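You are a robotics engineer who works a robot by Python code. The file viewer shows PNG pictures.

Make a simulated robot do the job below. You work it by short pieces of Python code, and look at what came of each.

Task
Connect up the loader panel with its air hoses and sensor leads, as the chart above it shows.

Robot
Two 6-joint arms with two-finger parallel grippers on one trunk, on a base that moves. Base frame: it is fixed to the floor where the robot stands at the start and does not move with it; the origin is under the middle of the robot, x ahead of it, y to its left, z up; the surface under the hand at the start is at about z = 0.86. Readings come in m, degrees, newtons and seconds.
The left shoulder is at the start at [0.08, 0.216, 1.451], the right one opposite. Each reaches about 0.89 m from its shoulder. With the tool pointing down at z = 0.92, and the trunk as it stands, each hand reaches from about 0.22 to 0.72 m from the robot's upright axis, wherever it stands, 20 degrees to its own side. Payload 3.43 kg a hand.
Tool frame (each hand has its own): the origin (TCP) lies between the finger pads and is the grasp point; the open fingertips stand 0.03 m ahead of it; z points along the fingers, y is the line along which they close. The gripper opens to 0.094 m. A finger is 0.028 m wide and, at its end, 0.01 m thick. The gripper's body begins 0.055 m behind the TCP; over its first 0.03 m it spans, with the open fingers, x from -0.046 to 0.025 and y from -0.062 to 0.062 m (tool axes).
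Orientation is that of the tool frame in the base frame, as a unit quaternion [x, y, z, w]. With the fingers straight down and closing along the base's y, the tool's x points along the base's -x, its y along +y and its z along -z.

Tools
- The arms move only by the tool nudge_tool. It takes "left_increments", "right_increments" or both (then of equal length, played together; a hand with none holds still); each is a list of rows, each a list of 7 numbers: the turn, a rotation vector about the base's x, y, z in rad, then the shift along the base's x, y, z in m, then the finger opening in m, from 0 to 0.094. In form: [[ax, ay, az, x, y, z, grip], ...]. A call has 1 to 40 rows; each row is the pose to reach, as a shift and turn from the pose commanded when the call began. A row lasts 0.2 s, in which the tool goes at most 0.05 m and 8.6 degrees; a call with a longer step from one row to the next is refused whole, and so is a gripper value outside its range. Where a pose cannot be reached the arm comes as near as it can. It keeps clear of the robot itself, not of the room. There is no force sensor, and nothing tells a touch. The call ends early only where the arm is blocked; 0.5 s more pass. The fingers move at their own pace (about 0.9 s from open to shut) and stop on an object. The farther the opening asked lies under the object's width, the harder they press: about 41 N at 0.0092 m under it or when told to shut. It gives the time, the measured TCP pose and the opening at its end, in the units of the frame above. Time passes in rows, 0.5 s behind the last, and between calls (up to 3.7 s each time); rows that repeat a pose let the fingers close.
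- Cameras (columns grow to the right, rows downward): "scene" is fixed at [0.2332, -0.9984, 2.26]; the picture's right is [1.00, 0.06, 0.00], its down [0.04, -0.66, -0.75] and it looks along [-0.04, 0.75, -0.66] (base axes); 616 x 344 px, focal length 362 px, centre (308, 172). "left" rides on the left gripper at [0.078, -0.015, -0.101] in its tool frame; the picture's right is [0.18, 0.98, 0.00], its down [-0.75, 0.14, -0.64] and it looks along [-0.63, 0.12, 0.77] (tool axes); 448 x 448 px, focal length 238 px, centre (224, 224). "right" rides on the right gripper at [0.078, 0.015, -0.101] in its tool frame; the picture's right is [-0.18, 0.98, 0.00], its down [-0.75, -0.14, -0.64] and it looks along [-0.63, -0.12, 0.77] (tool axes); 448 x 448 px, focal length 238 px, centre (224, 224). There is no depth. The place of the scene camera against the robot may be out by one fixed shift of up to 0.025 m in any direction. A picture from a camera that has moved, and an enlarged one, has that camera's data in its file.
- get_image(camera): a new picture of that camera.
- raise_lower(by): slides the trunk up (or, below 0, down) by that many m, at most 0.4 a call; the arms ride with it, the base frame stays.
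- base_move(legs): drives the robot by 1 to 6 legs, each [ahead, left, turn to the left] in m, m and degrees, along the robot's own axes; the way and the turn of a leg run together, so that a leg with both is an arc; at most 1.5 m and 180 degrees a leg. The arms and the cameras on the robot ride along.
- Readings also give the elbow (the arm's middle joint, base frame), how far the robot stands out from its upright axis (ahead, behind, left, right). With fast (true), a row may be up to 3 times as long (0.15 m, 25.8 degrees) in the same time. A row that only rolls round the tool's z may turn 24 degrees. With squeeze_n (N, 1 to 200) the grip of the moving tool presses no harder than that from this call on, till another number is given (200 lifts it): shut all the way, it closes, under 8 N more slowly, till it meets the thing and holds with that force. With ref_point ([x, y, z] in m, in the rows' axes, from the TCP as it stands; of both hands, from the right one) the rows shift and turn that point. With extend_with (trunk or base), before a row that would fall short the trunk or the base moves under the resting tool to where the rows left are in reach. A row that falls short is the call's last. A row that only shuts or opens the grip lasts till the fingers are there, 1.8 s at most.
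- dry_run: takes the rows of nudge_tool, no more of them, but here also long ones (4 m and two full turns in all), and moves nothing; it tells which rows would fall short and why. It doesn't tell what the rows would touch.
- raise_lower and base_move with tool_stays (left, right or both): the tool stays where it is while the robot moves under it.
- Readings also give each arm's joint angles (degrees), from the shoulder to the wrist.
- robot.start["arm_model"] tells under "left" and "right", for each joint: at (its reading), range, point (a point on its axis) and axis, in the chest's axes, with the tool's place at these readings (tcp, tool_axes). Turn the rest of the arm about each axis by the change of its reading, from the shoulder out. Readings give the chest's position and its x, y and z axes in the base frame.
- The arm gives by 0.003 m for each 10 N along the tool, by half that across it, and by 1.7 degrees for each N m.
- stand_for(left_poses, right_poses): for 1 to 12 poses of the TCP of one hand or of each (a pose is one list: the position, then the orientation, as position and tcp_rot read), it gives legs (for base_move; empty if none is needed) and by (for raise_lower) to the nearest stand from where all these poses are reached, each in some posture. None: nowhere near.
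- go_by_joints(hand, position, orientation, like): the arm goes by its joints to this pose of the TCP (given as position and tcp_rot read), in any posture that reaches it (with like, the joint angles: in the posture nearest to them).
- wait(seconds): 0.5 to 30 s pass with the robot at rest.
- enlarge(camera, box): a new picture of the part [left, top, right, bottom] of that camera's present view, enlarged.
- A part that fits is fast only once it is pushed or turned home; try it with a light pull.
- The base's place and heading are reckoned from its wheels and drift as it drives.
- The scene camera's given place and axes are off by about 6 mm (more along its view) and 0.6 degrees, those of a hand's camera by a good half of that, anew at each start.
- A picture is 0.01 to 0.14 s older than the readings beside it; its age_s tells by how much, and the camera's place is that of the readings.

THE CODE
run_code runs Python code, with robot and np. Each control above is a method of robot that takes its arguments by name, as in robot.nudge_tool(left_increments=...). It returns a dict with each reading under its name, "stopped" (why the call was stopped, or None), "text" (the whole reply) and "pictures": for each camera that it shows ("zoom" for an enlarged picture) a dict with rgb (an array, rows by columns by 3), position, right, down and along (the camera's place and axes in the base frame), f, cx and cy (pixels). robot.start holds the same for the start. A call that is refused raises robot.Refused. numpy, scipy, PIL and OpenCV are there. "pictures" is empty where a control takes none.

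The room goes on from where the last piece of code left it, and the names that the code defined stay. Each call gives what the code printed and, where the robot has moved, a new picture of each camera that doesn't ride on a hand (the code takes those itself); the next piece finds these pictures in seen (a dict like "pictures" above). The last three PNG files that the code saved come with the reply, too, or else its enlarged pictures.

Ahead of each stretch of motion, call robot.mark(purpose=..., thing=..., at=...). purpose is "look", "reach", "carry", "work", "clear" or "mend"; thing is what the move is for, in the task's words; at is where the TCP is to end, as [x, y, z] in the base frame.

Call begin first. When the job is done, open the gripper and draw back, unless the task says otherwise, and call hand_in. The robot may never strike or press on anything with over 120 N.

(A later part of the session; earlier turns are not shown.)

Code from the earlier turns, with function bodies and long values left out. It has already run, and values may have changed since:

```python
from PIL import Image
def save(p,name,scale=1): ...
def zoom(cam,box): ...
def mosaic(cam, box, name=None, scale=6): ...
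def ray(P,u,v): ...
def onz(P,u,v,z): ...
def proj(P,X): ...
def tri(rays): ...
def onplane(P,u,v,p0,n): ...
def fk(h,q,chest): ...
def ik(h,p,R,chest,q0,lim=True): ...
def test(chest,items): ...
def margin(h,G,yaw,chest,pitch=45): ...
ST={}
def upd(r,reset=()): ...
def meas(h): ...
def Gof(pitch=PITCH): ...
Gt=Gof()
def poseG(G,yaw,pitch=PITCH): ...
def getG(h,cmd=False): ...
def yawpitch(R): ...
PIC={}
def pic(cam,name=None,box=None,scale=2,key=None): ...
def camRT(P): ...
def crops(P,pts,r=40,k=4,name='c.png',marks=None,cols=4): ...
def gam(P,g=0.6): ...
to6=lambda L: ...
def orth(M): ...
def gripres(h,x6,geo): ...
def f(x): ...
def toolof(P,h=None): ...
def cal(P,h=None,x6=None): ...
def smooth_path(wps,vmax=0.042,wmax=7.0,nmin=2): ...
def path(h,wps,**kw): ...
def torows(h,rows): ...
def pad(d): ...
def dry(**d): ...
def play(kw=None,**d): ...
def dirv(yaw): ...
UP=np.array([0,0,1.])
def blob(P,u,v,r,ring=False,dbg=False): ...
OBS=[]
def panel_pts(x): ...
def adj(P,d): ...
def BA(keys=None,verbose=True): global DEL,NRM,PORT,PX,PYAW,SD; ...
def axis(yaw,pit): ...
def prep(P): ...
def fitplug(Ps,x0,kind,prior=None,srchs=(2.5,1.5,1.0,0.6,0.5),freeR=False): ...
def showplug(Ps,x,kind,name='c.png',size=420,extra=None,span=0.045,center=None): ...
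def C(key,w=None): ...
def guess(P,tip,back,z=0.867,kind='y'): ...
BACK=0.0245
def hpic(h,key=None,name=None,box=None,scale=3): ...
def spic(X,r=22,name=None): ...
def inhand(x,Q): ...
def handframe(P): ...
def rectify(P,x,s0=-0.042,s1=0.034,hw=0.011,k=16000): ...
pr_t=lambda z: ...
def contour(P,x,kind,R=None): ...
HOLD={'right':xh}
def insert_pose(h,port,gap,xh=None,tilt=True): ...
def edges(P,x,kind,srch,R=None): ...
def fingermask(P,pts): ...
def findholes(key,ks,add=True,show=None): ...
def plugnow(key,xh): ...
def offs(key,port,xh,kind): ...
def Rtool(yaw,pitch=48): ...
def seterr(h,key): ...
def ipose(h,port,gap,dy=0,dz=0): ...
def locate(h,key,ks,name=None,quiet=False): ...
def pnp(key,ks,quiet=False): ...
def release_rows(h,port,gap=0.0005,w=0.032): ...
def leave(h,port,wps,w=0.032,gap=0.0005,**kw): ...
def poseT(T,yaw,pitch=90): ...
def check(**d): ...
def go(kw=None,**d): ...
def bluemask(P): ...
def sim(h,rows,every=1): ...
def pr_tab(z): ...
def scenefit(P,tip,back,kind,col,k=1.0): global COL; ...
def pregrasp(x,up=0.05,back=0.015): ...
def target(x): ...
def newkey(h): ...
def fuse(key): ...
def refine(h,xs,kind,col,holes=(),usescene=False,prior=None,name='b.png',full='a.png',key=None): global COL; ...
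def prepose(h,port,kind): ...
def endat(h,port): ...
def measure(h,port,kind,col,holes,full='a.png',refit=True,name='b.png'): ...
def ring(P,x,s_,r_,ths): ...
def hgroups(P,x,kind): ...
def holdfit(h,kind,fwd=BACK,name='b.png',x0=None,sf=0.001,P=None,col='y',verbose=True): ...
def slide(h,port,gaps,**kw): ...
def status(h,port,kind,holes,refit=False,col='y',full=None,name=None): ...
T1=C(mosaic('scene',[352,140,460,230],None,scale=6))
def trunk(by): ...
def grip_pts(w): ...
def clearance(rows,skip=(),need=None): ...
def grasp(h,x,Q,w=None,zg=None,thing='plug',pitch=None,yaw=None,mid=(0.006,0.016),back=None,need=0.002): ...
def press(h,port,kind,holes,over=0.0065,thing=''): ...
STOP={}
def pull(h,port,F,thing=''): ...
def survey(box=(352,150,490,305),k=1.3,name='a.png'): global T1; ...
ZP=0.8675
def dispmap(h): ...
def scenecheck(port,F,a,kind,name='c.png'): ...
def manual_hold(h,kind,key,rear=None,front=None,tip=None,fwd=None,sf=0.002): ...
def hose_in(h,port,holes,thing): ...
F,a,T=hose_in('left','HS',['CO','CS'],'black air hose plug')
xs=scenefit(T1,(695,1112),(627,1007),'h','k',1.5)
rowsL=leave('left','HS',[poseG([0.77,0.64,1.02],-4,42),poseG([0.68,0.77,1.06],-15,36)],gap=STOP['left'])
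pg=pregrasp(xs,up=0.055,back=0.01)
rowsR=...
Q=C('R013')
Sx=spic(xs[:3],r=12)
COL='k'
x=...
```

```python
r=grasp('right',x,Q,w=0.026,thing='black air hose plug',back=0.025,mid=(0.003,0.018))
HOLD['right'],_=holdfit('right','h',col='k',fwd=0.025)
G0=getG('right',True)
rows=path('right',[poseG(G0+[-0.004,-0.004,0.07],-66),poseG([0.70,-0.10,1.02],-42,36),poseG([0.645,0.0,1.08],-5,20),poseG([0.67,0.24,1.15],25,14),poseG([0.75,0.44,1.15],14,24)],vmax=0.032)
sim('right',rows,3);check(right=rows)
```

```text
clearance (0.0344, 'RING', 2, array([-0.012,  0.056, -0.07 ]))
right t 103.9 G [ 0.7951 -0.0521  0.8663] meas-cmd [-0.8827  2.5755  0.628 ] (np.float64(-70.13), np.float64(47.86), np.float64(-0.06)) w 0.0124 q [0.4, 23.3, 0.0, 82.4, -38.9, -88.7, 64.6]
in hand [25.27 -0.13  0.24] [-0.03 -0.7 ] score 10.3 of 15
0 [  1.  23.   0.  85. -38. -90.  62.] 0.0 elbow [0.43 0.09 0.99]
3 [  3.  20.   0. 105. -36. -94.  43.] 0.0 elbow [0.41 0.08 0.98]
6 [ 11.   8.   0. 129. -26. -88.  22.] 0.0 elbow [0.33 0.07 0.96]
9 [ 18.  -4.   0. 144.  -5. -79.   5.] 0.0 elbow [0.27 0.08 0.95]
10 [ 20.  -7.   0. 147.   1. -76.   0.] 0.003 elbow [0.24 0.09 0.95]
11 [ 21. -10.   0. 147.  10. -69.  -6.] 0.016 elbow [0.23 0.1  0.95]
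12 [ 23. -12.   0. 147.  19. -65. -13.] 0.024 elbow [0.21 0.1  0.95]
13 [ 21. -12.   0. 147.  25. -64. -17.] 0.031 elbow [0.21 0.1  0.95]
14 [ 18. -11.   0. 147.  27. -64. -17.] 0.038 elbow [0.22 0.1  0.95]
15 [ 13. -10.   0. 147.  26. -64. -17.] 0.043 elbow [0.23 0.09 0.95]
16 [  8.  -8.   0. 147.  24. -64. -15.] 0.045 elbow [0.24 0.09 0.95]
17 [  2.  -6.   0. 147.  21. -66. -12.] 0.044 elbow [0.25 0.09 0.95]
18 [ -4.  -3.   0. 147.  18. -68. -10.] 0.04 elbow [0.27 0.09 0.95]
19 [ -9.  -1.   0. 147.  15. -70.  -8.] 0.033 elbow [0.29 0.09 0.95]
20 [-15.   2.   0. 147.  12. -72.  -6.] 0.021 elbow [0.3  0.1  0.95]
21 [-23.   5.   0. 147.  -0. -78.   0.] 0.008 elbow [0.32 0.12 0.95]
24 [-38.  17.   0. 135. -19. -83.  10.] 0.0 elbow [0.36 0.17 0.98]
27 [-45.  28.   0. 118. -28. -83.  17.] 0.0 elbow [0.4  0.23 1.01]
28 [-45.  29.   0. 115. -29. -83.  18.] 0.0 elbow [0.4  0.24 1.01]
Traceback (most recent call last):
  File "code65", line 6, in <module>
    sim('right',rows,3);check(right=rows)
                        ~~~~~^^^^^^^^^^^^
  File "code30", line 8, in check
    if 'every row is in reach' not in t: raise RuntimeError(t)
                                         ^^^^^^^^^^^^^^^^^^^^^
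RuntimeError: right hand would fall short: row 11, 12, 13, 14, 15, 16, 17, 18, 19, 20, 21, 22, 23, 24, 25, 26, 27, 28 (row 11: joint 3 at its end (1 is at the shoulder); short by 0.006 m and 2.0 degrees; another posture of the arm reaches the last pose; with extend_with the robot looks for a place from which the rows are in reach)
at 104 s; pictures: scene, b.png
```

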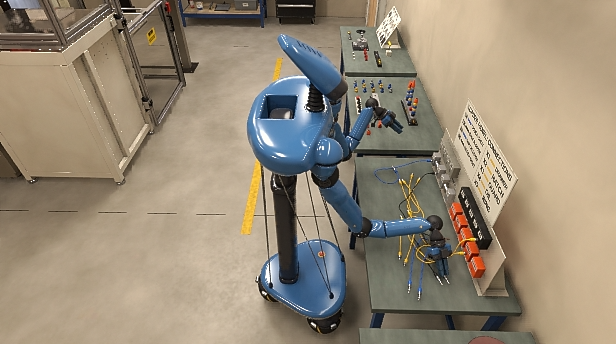

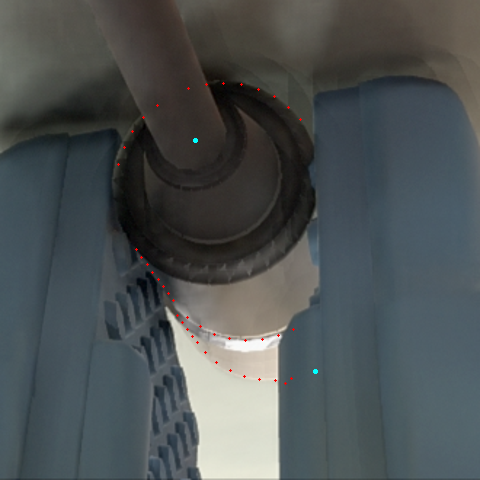

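```python
rows=path('right',[poseG(G0+[-0.004,-0.004,0.07],-66),poseG([0.725,-0.10,1.02],-35,34),poseG([0.70,0.0,1.09],2,20),poseG([0.715,0.24,1.16],25,15),poseG([0.76,0.42,1.16],16,24)],vmax=0.032)
robot.mark(purpose='carry',thing='black air hose plug to CHUCK OPEN',at=endat('right','CO'))
r=go(right=rows);survey((352,150,490,305),1.4)
```

```text
Traceback (most recent call last):
  File "code66", line 4, in <module>
    r=go(right=rows);survey((352,150,490,305),1.4)
  File "code30", line 10, in go
    check(**d);return play(kw,**d)
    ~~~~~^^^^^
  File "code30", line 8, in check
    if 'every row is in reach' not in t: raise RuntimeError(t)
                                         ^^^^^^^^^^^^^^^^^^^^^
RuntimeError: right hand would fall short: row 16, 17, 18, 19, 20 (row 16: joint 3 at its end (1 is at the shoulder); short by 0.021 m and 2.0 degrees; another posture of the arm reaches the last pose; with extend_with the robot looks for a place from which the rows are in reach)
at 104 s; pictures: scene
```

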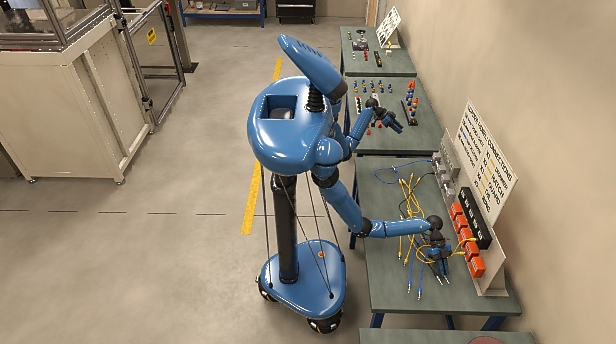

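```python
rows=path('right',[poseG(G0+[-0.004,-0.004,0.07],-66),poseG([0.725,-0.10,1.02],-35,34),poseG([0.71,0.0,1.075],2,23),poseG([0.74,0.24,1.14],22,22),poseG([0.77,0.42,1.16],14,26)],vmax=0.032)
r=go(right=rows);survey((352,150,490,305),1.4)
```

```text
right t 110.6 G [0.7707 0.4194 1.1607] meas-cmd [ 0.6565 -0.5527  0.7119] (np.float64(13.89), np.float64(26.25), np.float64(0.15)) w 0.0124 q [-41.2, 32.2, 0.0, 114.8, -24.2, -86.3, 14.6]
at 111 s; pictures: scene, a.png
```

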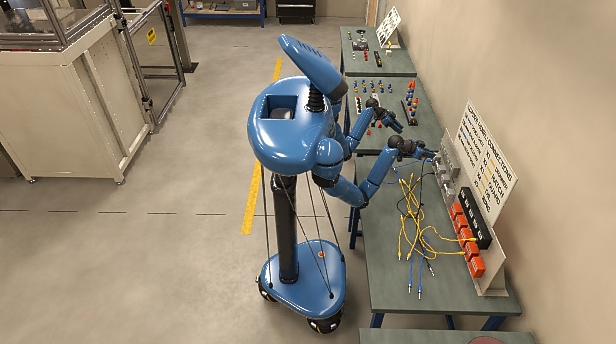

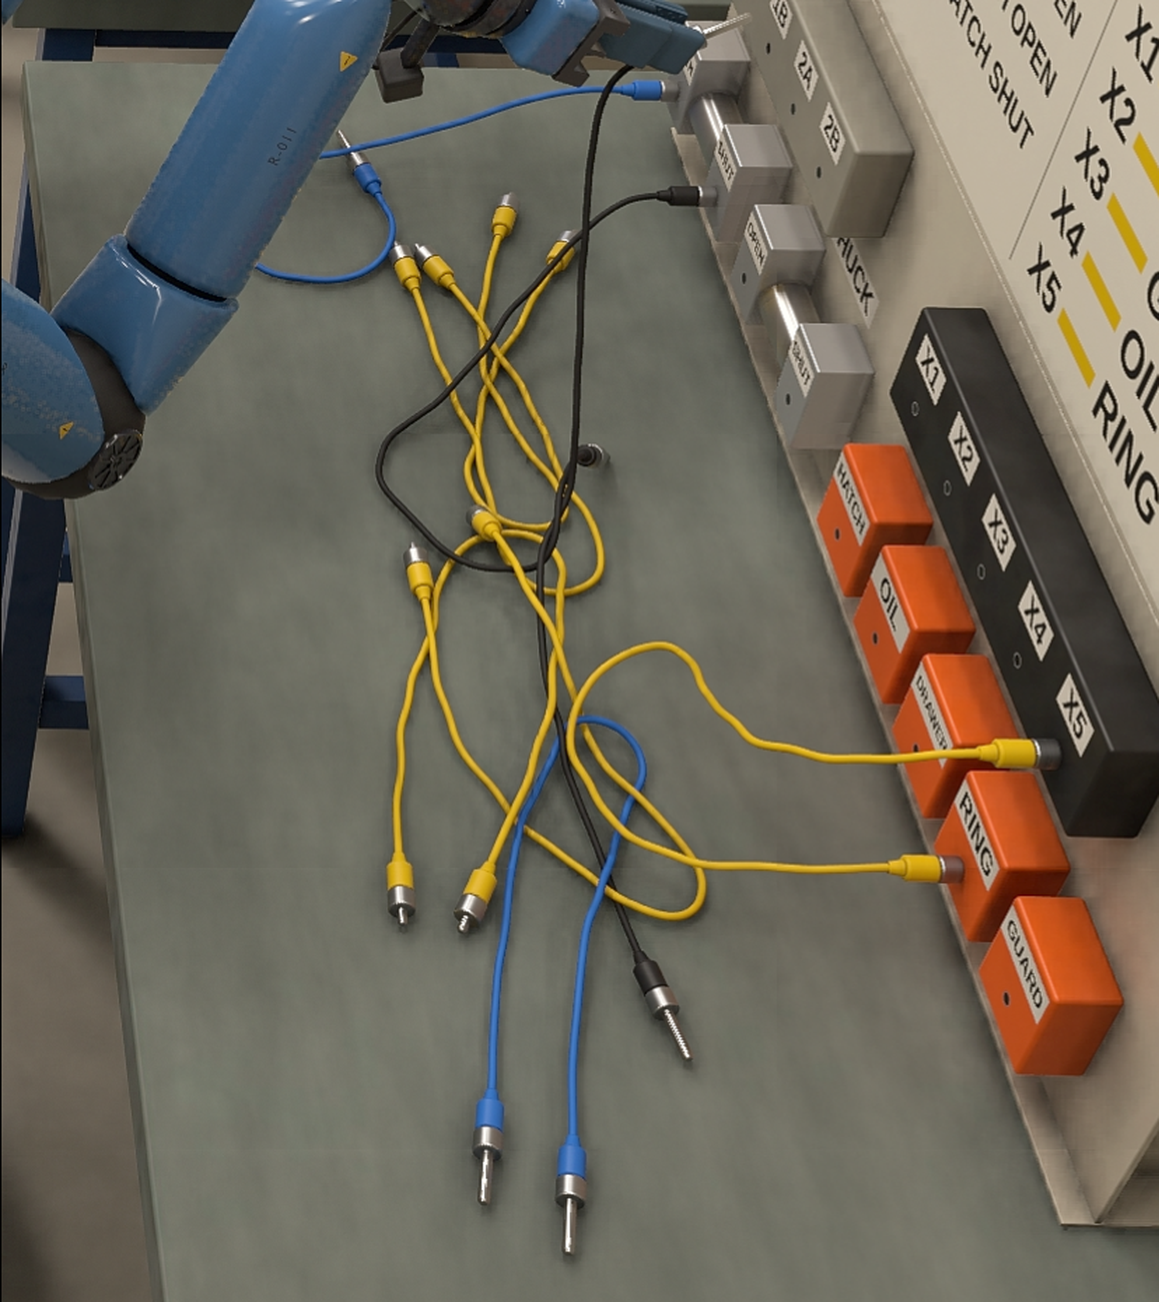

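```python
rows=path('right',[poseG([0.77,0.46,1.28],14,12),poseG([0.77,0.47,1.42],14,0)],vmax=0.028)
sim('right',rows,3)
r=go(right=rows);survey((352,100,490,305),1.2)
```

```text
0 [-42.  33.   0. 115. -25. -86.  15.] 0.0 elbow [0.42 0.24 1.03]
3 [-46.  39.   0. 113. -31. -82.  14.] 0.0 elbow [0.43 0.27 1.06]
6 [-47.  47.   0. 112. -34. -80.  12.] 0.0 elbow [0.45 0.3  1.09]
9 [-48.  54.   0. 110. -35. -77.   9.] 0.0 elbow [0.46 0.32 1.13]
10 [-48.  55.   0. 110. -35. -77.   9.] 0.0 elbow [0.47 0.32 1.13]
right t 113.3 G [0.7711 0.4705 1.4214] meas-cmd [1.1354 0.5279 1.4451] (np.float64(13.89), np.float64(0.01), np.float64(-0.08)) w 0.0124 q [-47.9, 55.3, 0.0, 109.1, -35.1, -77.2, 8.7]
at 114 s; pictures: scene, a.png
```

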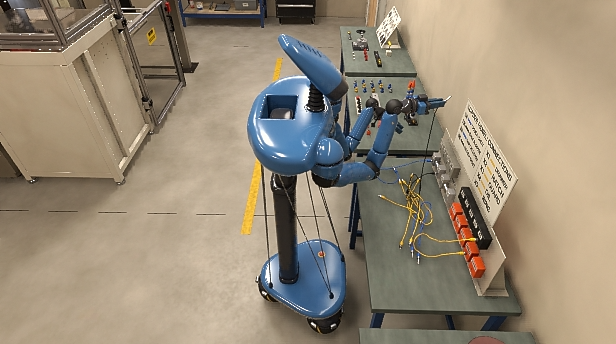

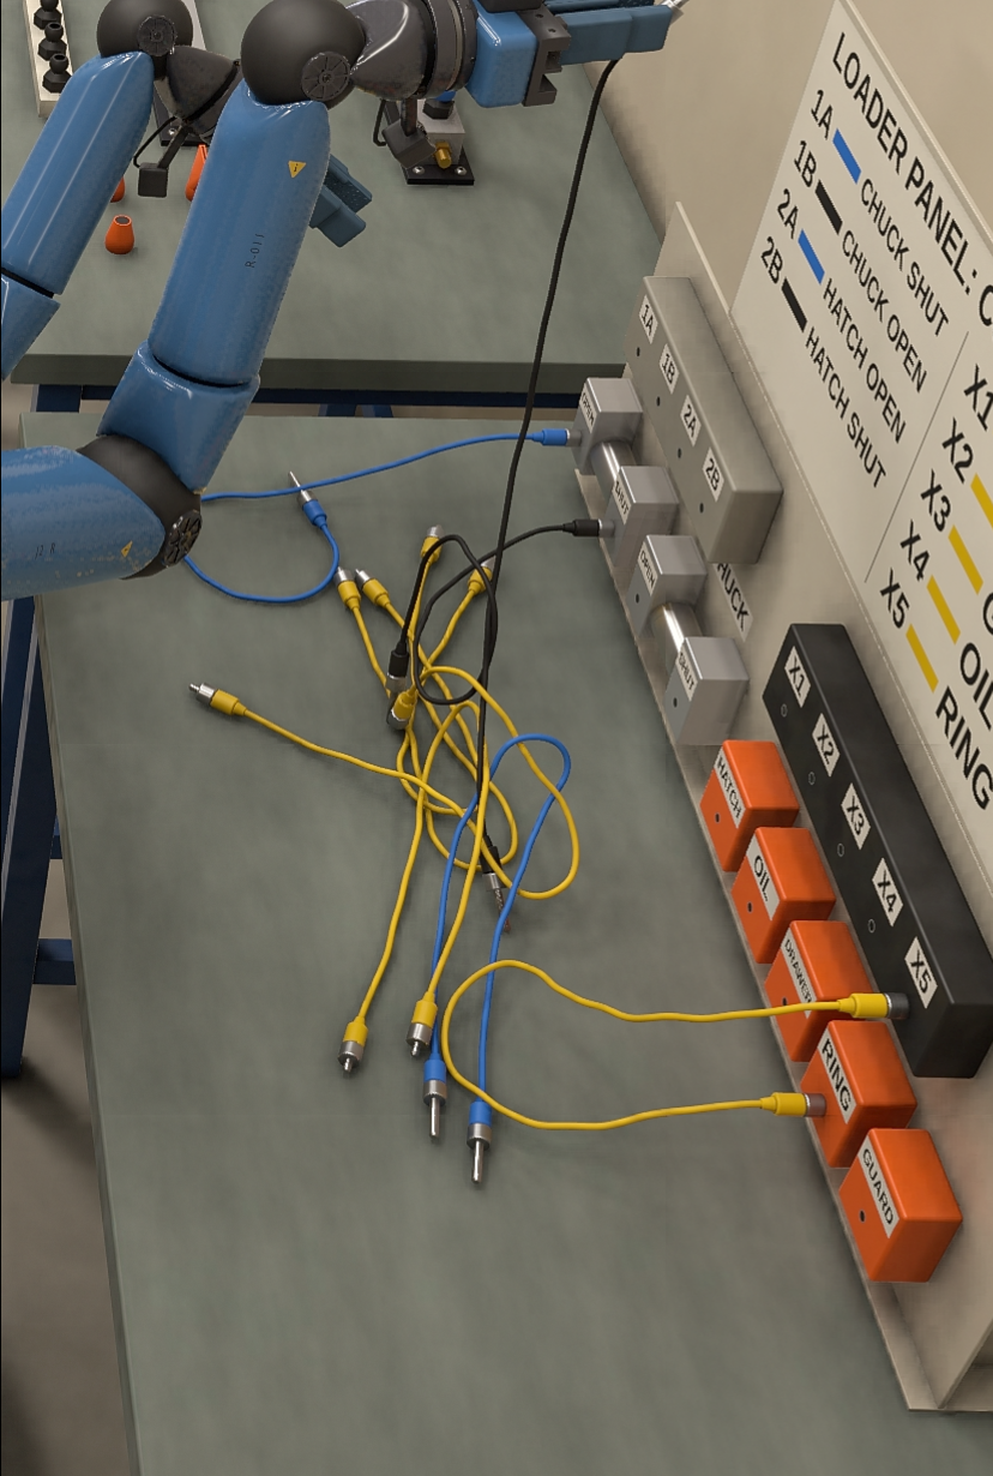

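```python
T2=C(mosaic('scene',[392,168,442,236],None,scale=6));save(gam(T2,0.6),'a.png',3)
A=hpic('left',newkey('left'),scale=4,box=[0,0,224,290]);save(gam(A,0.7),'b.png',1)
B=hpic('right',newkey('right'),scale=4,box=[100,0,350,200]);save(gam(B,0.7),'c.png',1)
```

```text
at 114 s; pictures: a.png, b.png, c.png
```

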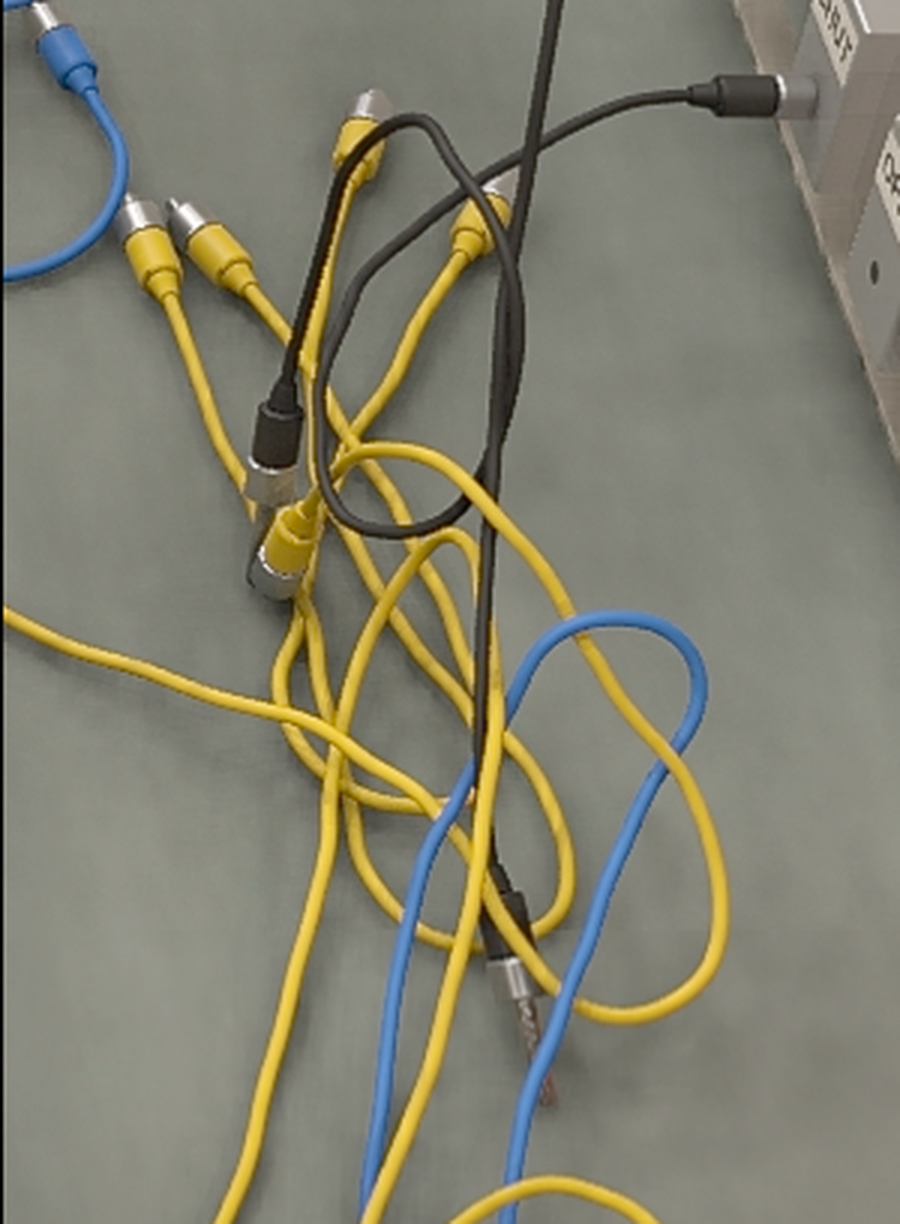

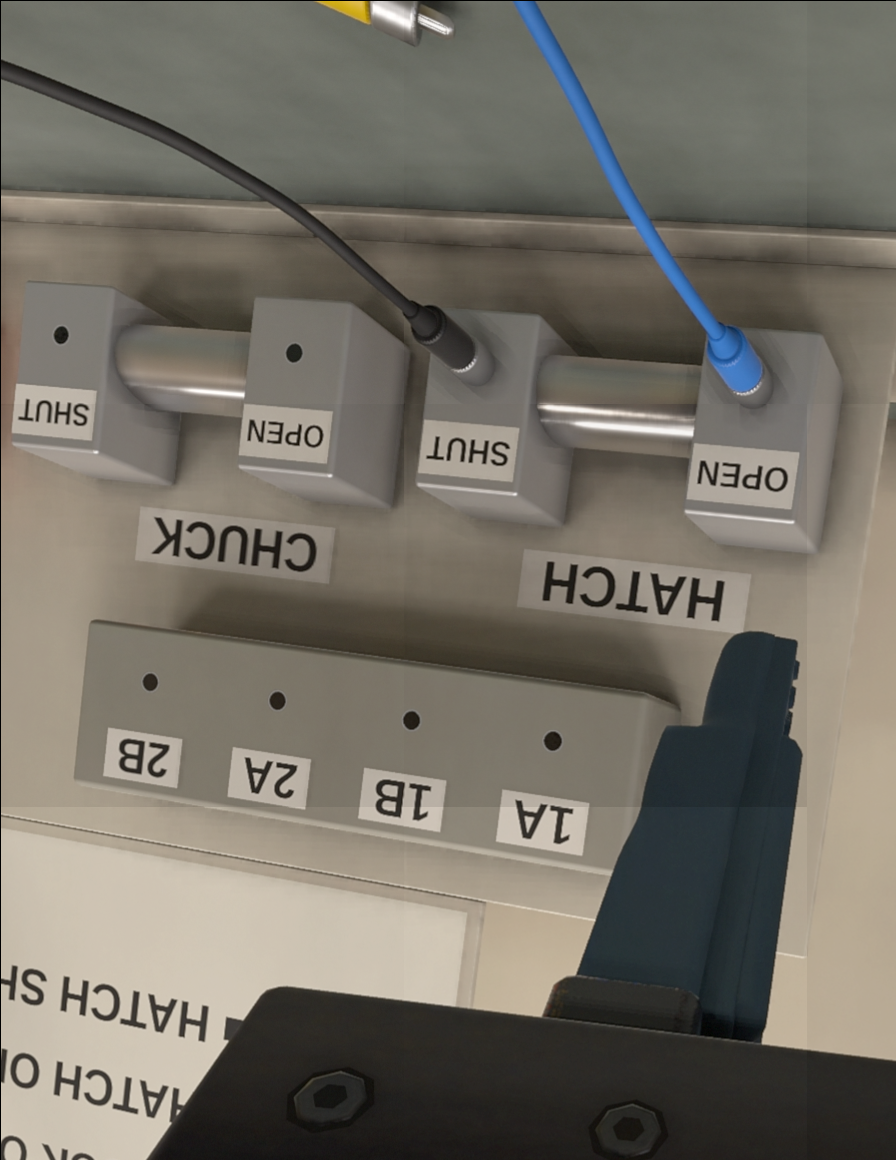

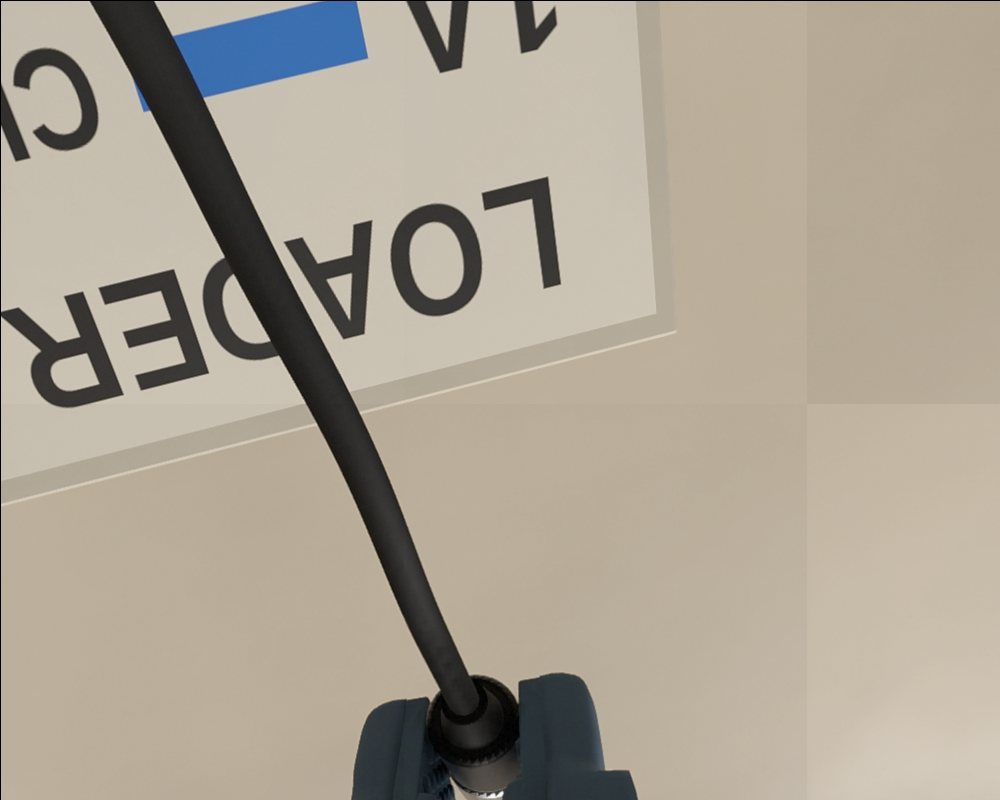

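```python
rows=path('right',[poseG([0.79,0.46,1.59],14,-8)],vmax=0.025)
r=go(right=rows)
T2=C(mosaic('scene',[372,150,462,270],None,scale=6));save(gam(T2,0.6),'a.png',1.8)
```

```text
right t 115.8 G [0.7905 0.4618 1.5898] meas-cmd [ 0.4794  1.753  -0.1895] (np.float64(14.0), np.float64(-7.92), np.float64(0.01)) w 0.0124 q [-45.2, 76.2, 0.0, 94.8, -32.3, -74.4, 4.9]
at 116 s; pictures: scene, a.png
```

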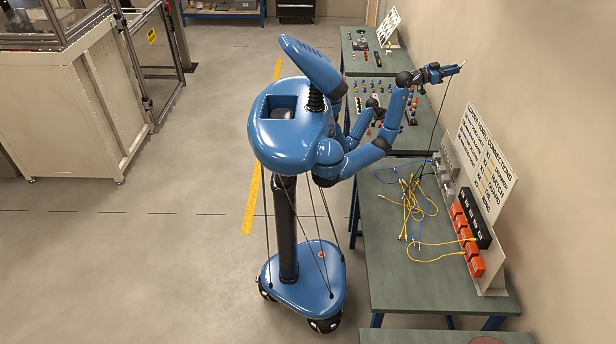

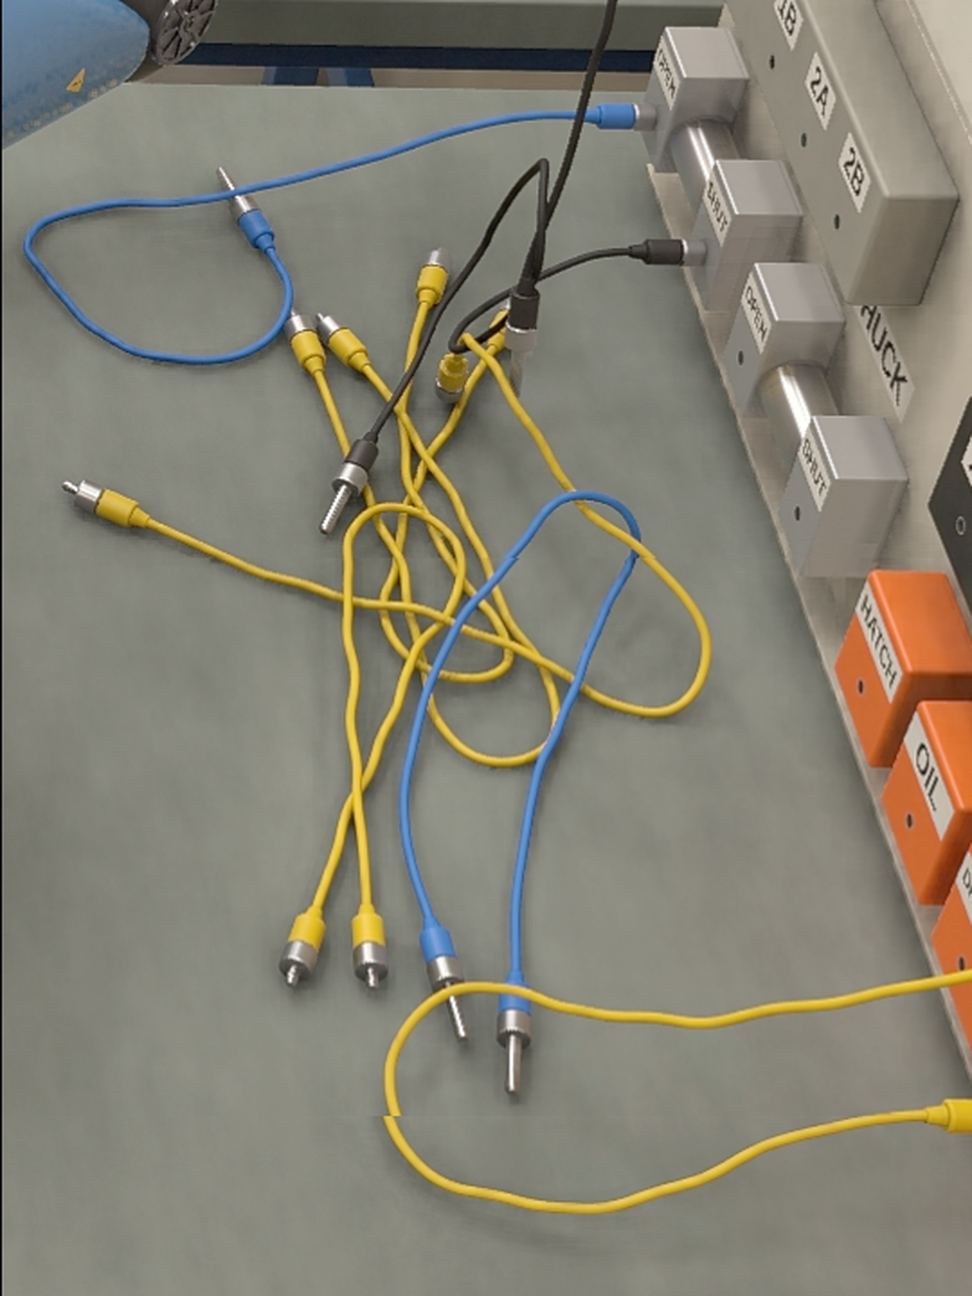

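```python
rows=path('right',[poseG([0.81,0.45,1.68],12,-12),poseG([0.835,0.36,1.68],8,-12)],vmax=0.025)
sim('right',rows,3)
r=go(right=rows)
T2=C(mosaic('scene',[372,120,472,270],None,scale=6));save(gam(T2,0.6),'a.png',1.4)
```

```text
0 [-45.  78.   0.  93. -32. -74.   5.] 0.0 elbow [0.51 0.34 1.27]
3 [-44.  88.   0.  82. -33. -70.   6.] 0.0 elbow [0.52 0.34 1.33]
6 [-36.  87.   0.  86. -29. -72.   3.] 0.0 elbow [0.54 0.31 1.33]
8 [-34.  87.   0.  88. -26. -73.   2.] 0.0 elbow [0.55 0.29 1.33]
right t 118.8 G [0.8363 0.3611 1.6805] meas-cmd [1.2589 1.1448 0.4776] (np.float64(8.08), np.float64(-11.97), np.float64(0.05)) w 0.0124 q [-33.7, 87.0, 0.0, 87.6, -26.4, -73.0, 2.6]
at 120 s; pictures: scene, a.png
```

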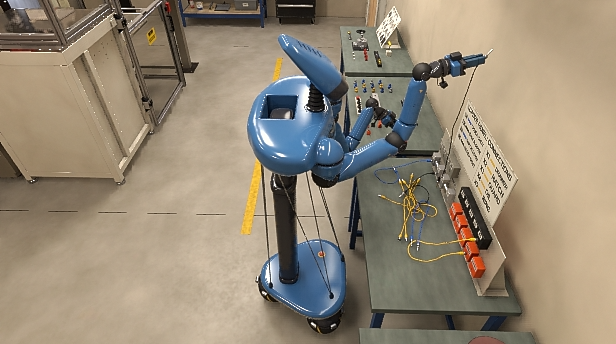

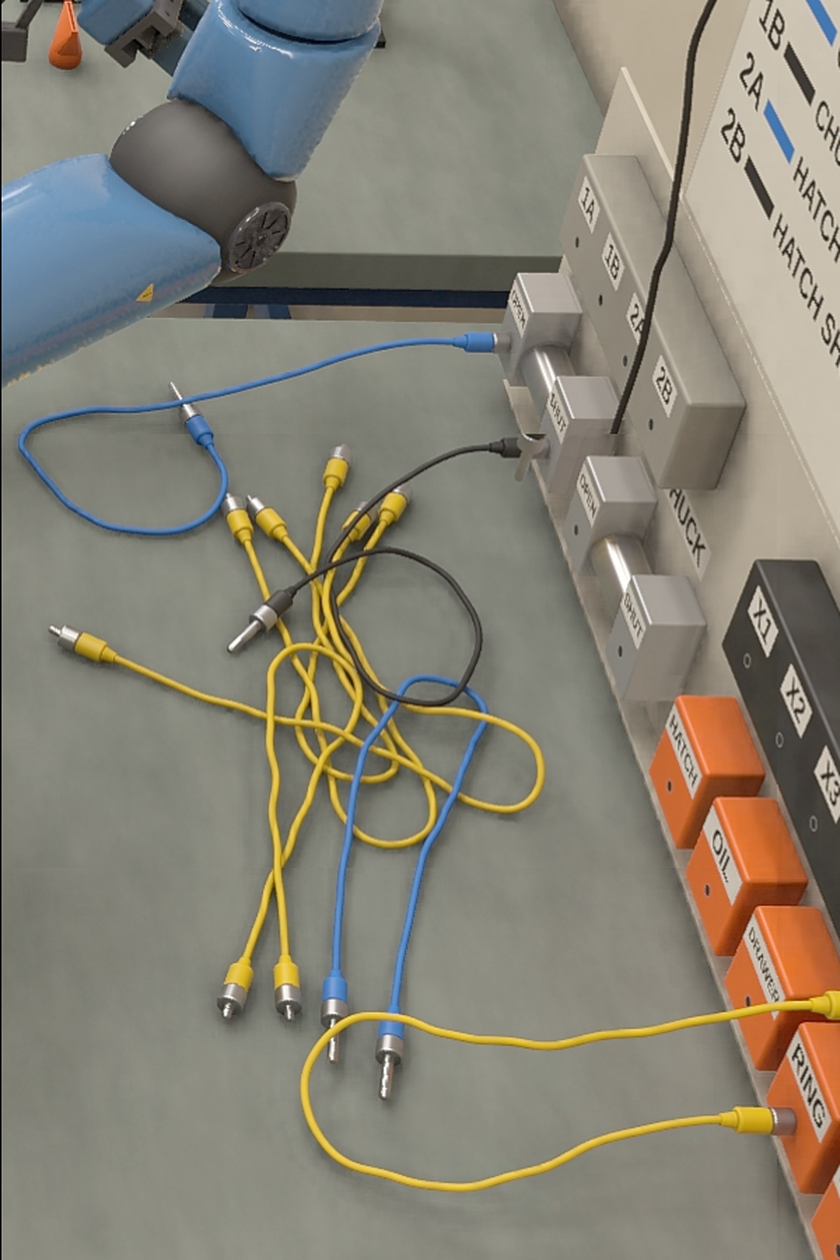

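```python
pre=prepose('right','CO','h')
rows=path('right',[poseG([0.83,0.22,1.62],4,-8),poseG([0.825,0.16,1.50],2,0),poseG([0.805,0.26,1.30],6,14),poseG([0.785,0.42,1.06],8,34),poseG([0.795,0.475,0.96],4,44),pre],vmax=0.036)
sim('right',rows,4);clearance(rows,need=0.01)
r=go(right=rows)
key=measure('right','CO','h','k',['CO','CS','HATCH'])
F,a,T=offs(key,'CO',HOLD['right'],'h');scenecheck('CO',F,a,'h')
```

```text
0 [-32.  86.   0.  90. -25. -75.   2.] 0.0 elbow [0.56 0.28 1.33]
4 [-17.  78.   0. 108. -13. -88.  -1.] 0.0 elbow [0.6  0.2  1.27]
8 [-10.  62.   0. 122.  -8. -96.  -1.] 0.0 elbow [0.58 0.15 1.18]
12 [-19.  47.   0. 128. -14. -95.   1.] 0.0 elbow [0.52 0.19 1.09]
16 [-30.  34.   0. 124. -22. -90.   8.] 0.0 elbow [0.46 0.21 1.03]
20 [-38.  29.   0. 112. -27. -85.  19.] 0.0 elbow [0.41 0.22 1.01]
24 [-44.  32.   0.  88. -29. -79.  34.] 0.0 elbow [0.41 0.24 1.02]
27 [-43.  38.   0.  68. -28. -73.  41.] 0.0 elbow [0.44 0.26 1.05]
clearance (0.0511, 'COblk', 27, array([-0.014 , -0.0165,  0.0295]))
right t 130.0 G [0.8154 0.482  0.9248] meas-cmd [-0.083   0.5009 -0.1427] (np.float64(1.93), np.float64(47.54), np.float64(0.23)) w 0.0124 q [-43.1, 38.0, 0.0, 68.2, -27.5, -73.5, 41.4]
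  CO [681.8 637. ] size [ 1.7 18.6] REJECT
  CS [332.7 687.1] size [7.1 7. ] ok
 del [ 0.1  0.3 -0.5 -0.6 -0.8 -0.5] res 0.18
in hand [25.09 -0.21  1.59] [-0.1   2.12] score 9.1 of 15
collar [-45.49   5.84  -2.75] tip [-15.53   5.82  -1.32] axis deg [-0.05  2.73]
err [ 0.7018 -0.072   0.937 ] [0.2442 0.0852 0.0533]
collar [-45.49   5.84  -2.75] tip [-15.53   5.82  -1.32] axis deg [-0.05  2.73]
tip drawn at 370 205
at 130 s; pictures: scene, b.png, a.png, c.png
```

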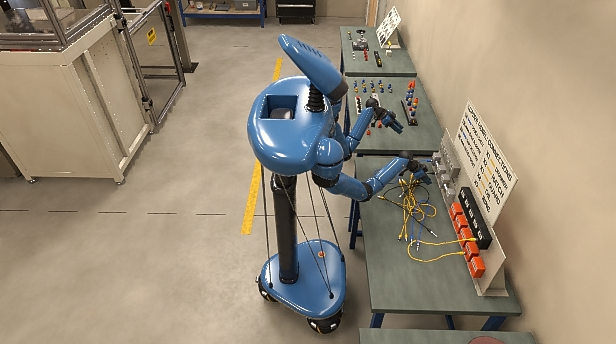

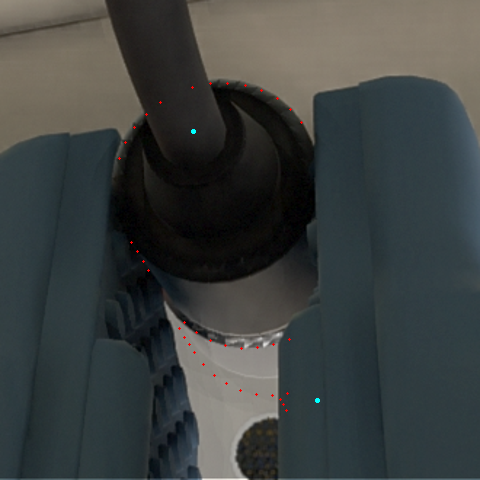

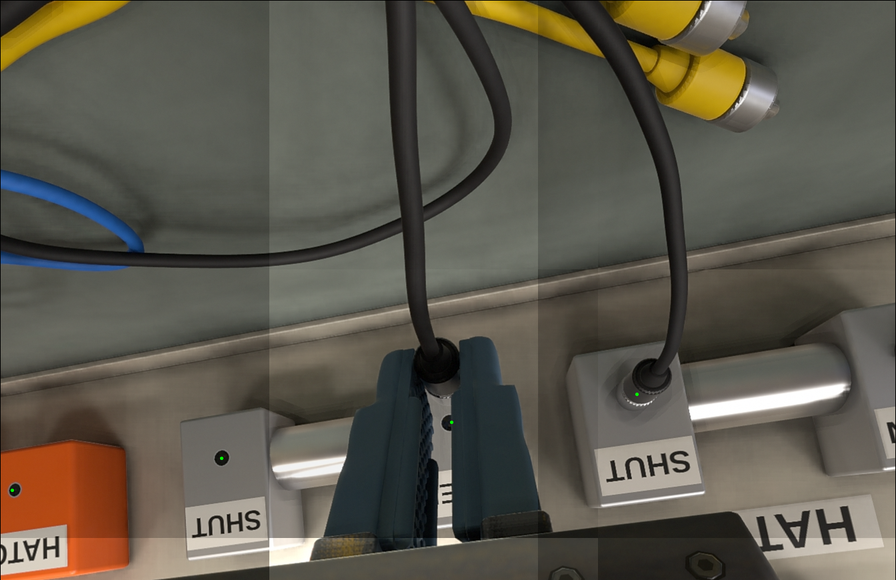

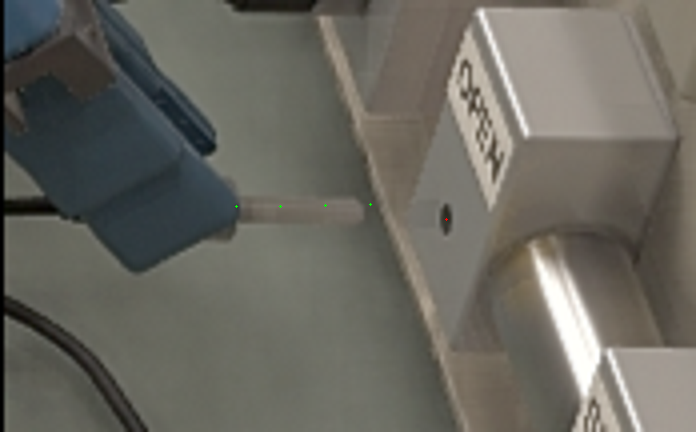

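```python
manual_hold('right','h',key,rear=(214.5,181),front=377,tip=(364,211.5),fwd=0.0248);F,a,T=offs(key,'CO',HOLD['right'],'h')
F,a,T=hose_in('right','CO',['CS','HATCH'],'black air hose plug');scenecheck('CO',F,a,'h')
```

```text
in hand [24.55 -0.03  0.28] [ 0.27 -0.69] res [-0.1 -0.3  0.7 -0.1  0.3 -0.3  0.7 -0.3  0.7]
collar [-46.02   6.02  -4.06] tip [-16.02   6.2   -4.1 ] axis deg [ 0.33 -0.07]
right t 131.4 G [0.8408 0.4772 0.9289] meas-cmd [ 1.1732  0.7988 -0.0567] (np.float64(1.22), np.float64(47.44), np.float64(-0.35)) w 0.0124 q [-41.2, 41.5, 0.0, 62.6, -27.5, -71.3, 41.0]
collar [-21.92   0.69   0.28] tip [8.08 0.56 0.21] axis deg [-0.25 -0.14]
err [0.7585 0.785  1.2721] [-0.075   0.2119 -0.332 ]
 give mm [0.1 0.9 0.3]
right t 132.8 G [0.8627 0.4779 0.9292] meas-cmd [-5.383   0.592   0.2379] (np.float64(1.54), np.float64(48.06), np.float64(-0.47)) w 0.0124 q [-39.7, 45.7, 0.0, 54.8, -26.8, -67.9, 41.0]
collar [-0.62  0.75  0.71] tip [29.38  0.67  0.41] axis deg [-0.15 -0.58]
err [-6.4488  0.5685  1.8946] [-0.1607  0.6513 -0.2334]
 give mm [-7.2  0.6  1. ]
tip drawn at 576 218
at 133 s; pictures: scene, c.png
```

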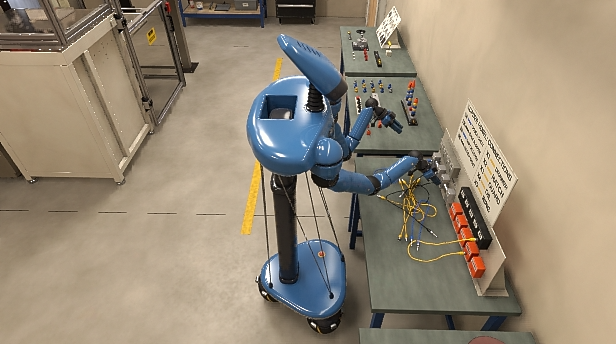

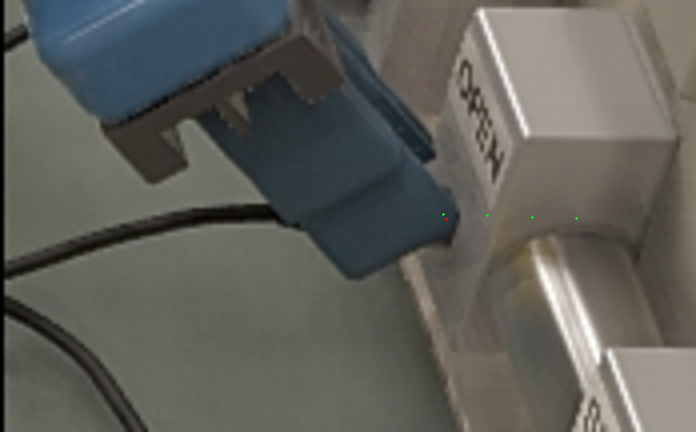

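```python
pull('right','CO',F,'black air hose plug');survey((372,160,472,275),1.8)
```

```text
right t 133.7 G [0.8624 0.4772 0.9291] meas-cmd [4.3791 0.2815 0.1136] (np.float64(1.66), np.float64(47.04), np.float64(-0.16)) w 0.0124 q [-39.9, 44.3, 0.0, 57.1, -27.3, -67.8, 41.0]
PULL moved mm -0.38
at 134 s; pictures: scene, a.png
```

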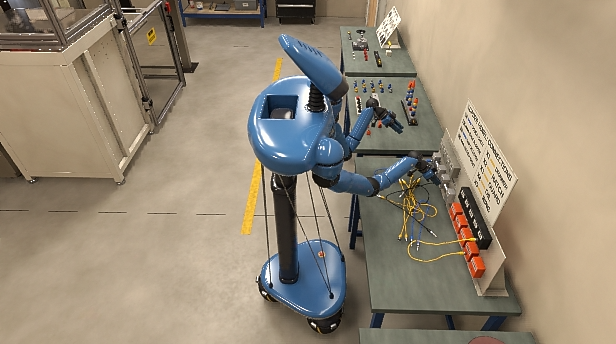

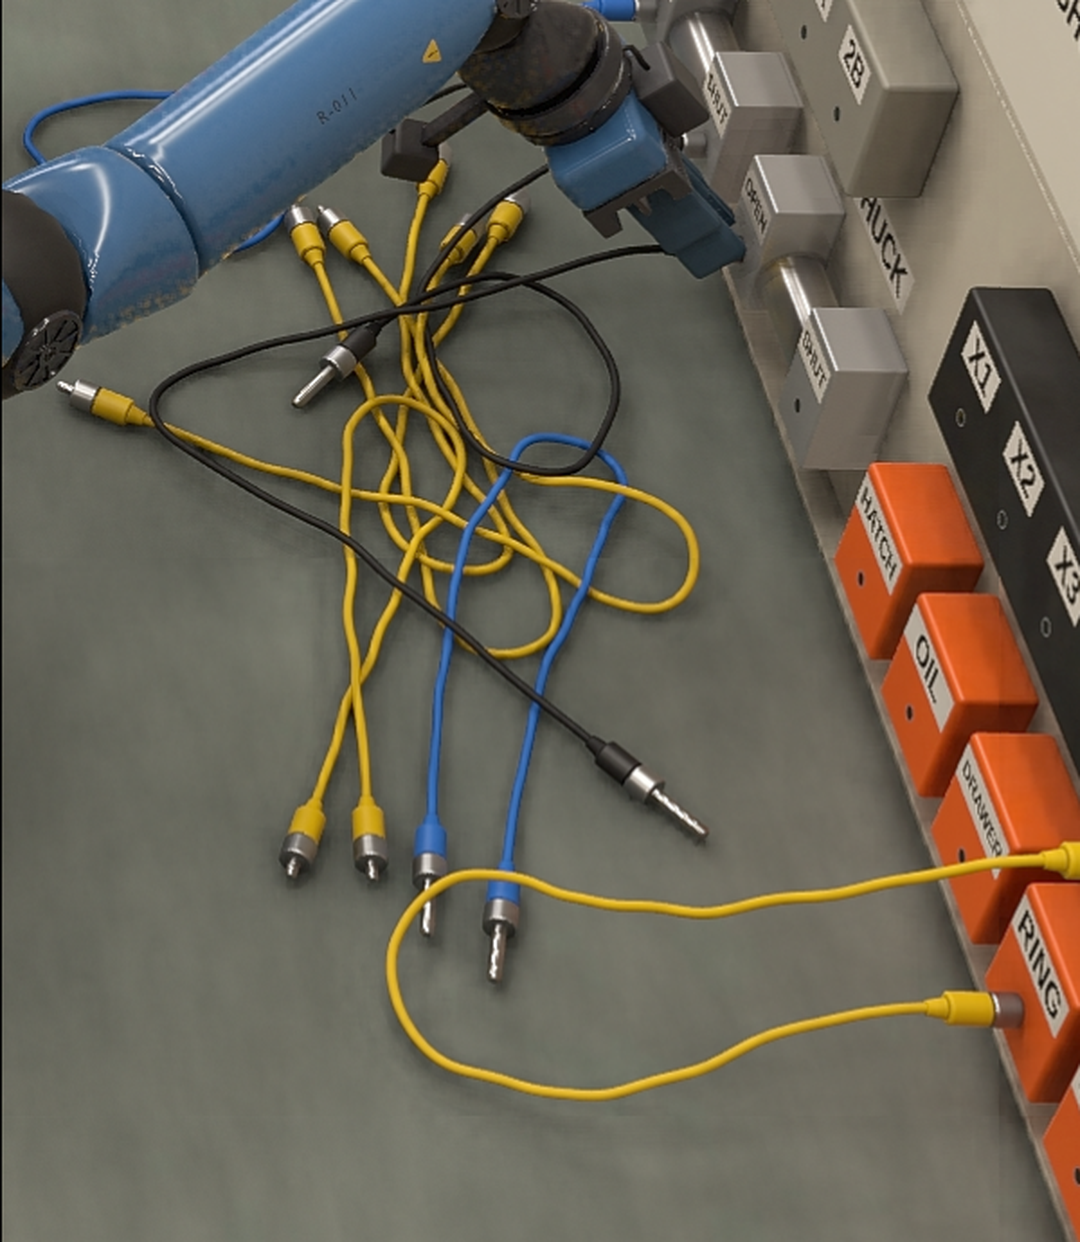

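```python
k=1.8
cand={'H1b':scenefit(T1,(296,405),(371,335),'h','k',k),'H2a':scenefit(T1,(706,835),(603,751),'h','k',k),'B1a':scenefit(T1,(428,935),(431,827),'h','b',k),'B1b':scenefit(T1,(496,981),(505,878),'h','b',k),
'Y1a':scenefit(T1,(292,877),(310,812),'y','y',k),'Y1b':scenefit(T1,(374,879),(368,812),'y','y',k),'Y2b':scenefit(T1,(57,384),(132,412),'y','y',k),'Y3a':scenefit(T1,(294,203),(312,252),'y','y',k),'Y3b':scenefit(T1,(320,207),(360,250),'y','y',k)}
cand['B2b']=np.array([0.645,0.65,0.867,112,0]);cand['Y4a']=np.array([0.722,0.635,0.867,80,0])
ch=np.array(ST['chest position'])
for nm,xx in cand.items():
    G=xx[:3]-dirv(xx[3])*BACK
    print(nm,G.round(3),round(xx[3]),{h:[min(margin(h,G+UP*u_,xx[3],np.r_[ch[:2],z]) for u_ in(0,0.05)) for z in(1.31,1.38,1.44,1.50)] for h in('left','right')})
Image.new('RGB',(8,8)).save('z.png')
```

```text
scene fit [   0.6896    0.4438    0.8675 -130.3679    0.    ] [   0.6884    0.4435    0.8675 -130.2634   -1.6758    0.0069]
scene fit [  0.798    0.1757   0.8675 -51.352    0.    ] [  0.7976   0.1742   0.8675 -54.0171  -0.0915   0.0069]
scene fit [   0.6874    0.1193    0.8675 -100.0707    0.    ] [  0.6874   0.1174   0.8675 -99.559    0.245    0.007 ]
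scene fit [   0.7147    0.0941    0.8675 -103.4079    0.    ] [   0.7144    0.0936    0.8675 -102.7202   -0.7823    0.0069]
scene fit [   0.6291    0.1265    0.8675 -109.0811    0.    ] [   0.6286    0.1253    0.8675 -110.6718   -0.2857    0.007 ]
scene fit [  0.6633   0.1272   0.8675 -94.2494   0.    ] [  0.6625   0.1263   0.8675 -95.1822   0.0407   0.0069]
scene fit [  0.5561   0.4209   0.8675 153.7165   0.    ] [  0.5567   0.4222   0.8675 145.5343  -0.581    0.007 ]
scene fit [ 0.6869  0.5613  0.8675 96.6714  0.    ] [ 0.6866  0.5599  0.8675 97.221  -0.5617  0.007 ]
scene fit [  0.7028   0.5605   0.8675 116.816    0.    ] [  0.702    0.5606   0.8675 114.0147  -0.9113   0.007 ]
H1b [0.704 0.462 0.868] -130 {'left': [-80, -35, -2, -28], 'right': [-74, -92, -111, -132]}
H2a [0.783 0.194 0.868] -54 {'left': [41, 45, 34, 21], 'right': [14, 22, 30, 12]}
B1a [0.691 0.142 0.867] -100 {'left': [21, 30, 30, -8], 'right': [-54, -22, 2, -3]}
B1b [0.72  0.117 0.867] -103 {'left': [23, 29, -6, -34], 'right': [-46, -11, 6, -16]}
Y1a [0.637 0.148 0.868] -111 {'left': [13, 21, 29, 12], 'right': [-94, -63, -28, 3]}
Y1b [0.665 0.151 0.867] -95 {'left': [21, 30, 38, 24], 'right': [-56, -26, 1, 10]}
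Y2b [0.577 0.408 0.868] 146 {'left': [-176, -77, -51, -19], 'right': [-41, -9, 5, -2]}
Y3a [0.69  0.536 0.867] 97 {'left': [-34, -5, 6, 15], 'right': [29, 38, 16, -23]}
Y3b [0.712 0.538 0.867] 114 {'left': [-60, -24, 3, -18], 'right': [24, -9, -33, -60]}
B2b [0.654 0.627 0.867] 112 {'left': [-44, -15, 3, 12], 'right': [25, -9, -34, -63]}
Y4a [0.718 0.611 0.867] 80 {'left': [7, 15, 22, 30], 'right': [41, 23, -14, -47]}
at 134 s; pictures: z.png
```

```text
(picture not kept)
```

```python
xs=cand['H2a'];pg=pregrasp(xs)
rows=leave('right','CO',[poseG([0.80,0.38,1.0],-15),poseG(pg[0]+pg[1]@Gt+[-0.005,0.02,0.03],xs[3]+4),pg],gap=STOP['right'])
clearance(rows[3:],need=0.004)
robot.mark(purpose='clear',thing='black air hose plug in CHUCK OPEN',at=list(map(float,rows[3][0])))
def go2(h,rows,n,purpose,thing,at):
    check(**{h:rows});robot.mark(purpose=purpose,thing=thing,at=at);return play(**{h:rows})
r=go2('right',rows,3,'reach','black air hose plug (other end)',target(xs))
def refine2(h,xs,kind,col,holes=(),scene=True,full='a.png',key=None):
    global COL;COL=col
    if key is None: key=newkey(h);hpic(h,key)
    P=PIC[key];fuse(key)
    if holes:
        d0=DEL[key].copy();pnp(key,holes,quiet=True);n=len([o for o in OBS if o[0]==key]);print('holes used',n,(DEL[key]*1000).round(1))
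        if n==0: DEL[key]=d0
    Q=C(key)
    if full: save(gam(P,0.8),full,2/3)
    pr=lambda z:np.array([(z[2]-ZP)/0.0008,(z[4]-0.0)/1.5])
    x=fitplug([Q],xs[:5],kind,prior=pr,srchs=(3,2,1.5,1,0.6));print(key,'hand fit',x,'moved',((x[:3]-xs[:3])*1000).round(1))
    Ps=[Q]
    if scene:
        Ps.append(spic(xs[:3],r=12));x=fitplug(Ps,(x[:5]+xs[:5])/2,kind,prior=pr,srchs=(2,1.5,1,0.6));print('joint fit',x)
    showplug(Ps,x,kind,'b.png',span=0.04);return x,Q
x,Q=refine2('right',xs,'h','k',holes=['HATCH','OIL','DRAWER','GUARD'])
```

```text
clearance (0.0328, 'CO', 0, array([0.014 , 0.016 , 0.0295]))
right t 137.4 G [0.7728 0.2068 0.9163] meas-cmd [-1.5896  0.6386 -0.4935] (np.float64(-54.25), np.float64(48.19), np.float64(0.37)) w 0.0321 q [-28.4, 25.4, 0.0, 88.5, -42.7, -102.8, 68.8]
tcp-cam [-0.6  0.6 -1.8]
holes used 3 [ 1.5  0.1  0.1  0.7  1.2 -0.2]
R019 hand fit [  0.7984   0.1739   0.8678 -50.9846   0.4329   0.007 ] moved [ 0.8 -0.3  0.3]
joint fit [  0.7981   0.1744   0.8678 -51.2883  -0.6315   0.007 ]
at 137 s; pictures: scene, a.png, b.png
```

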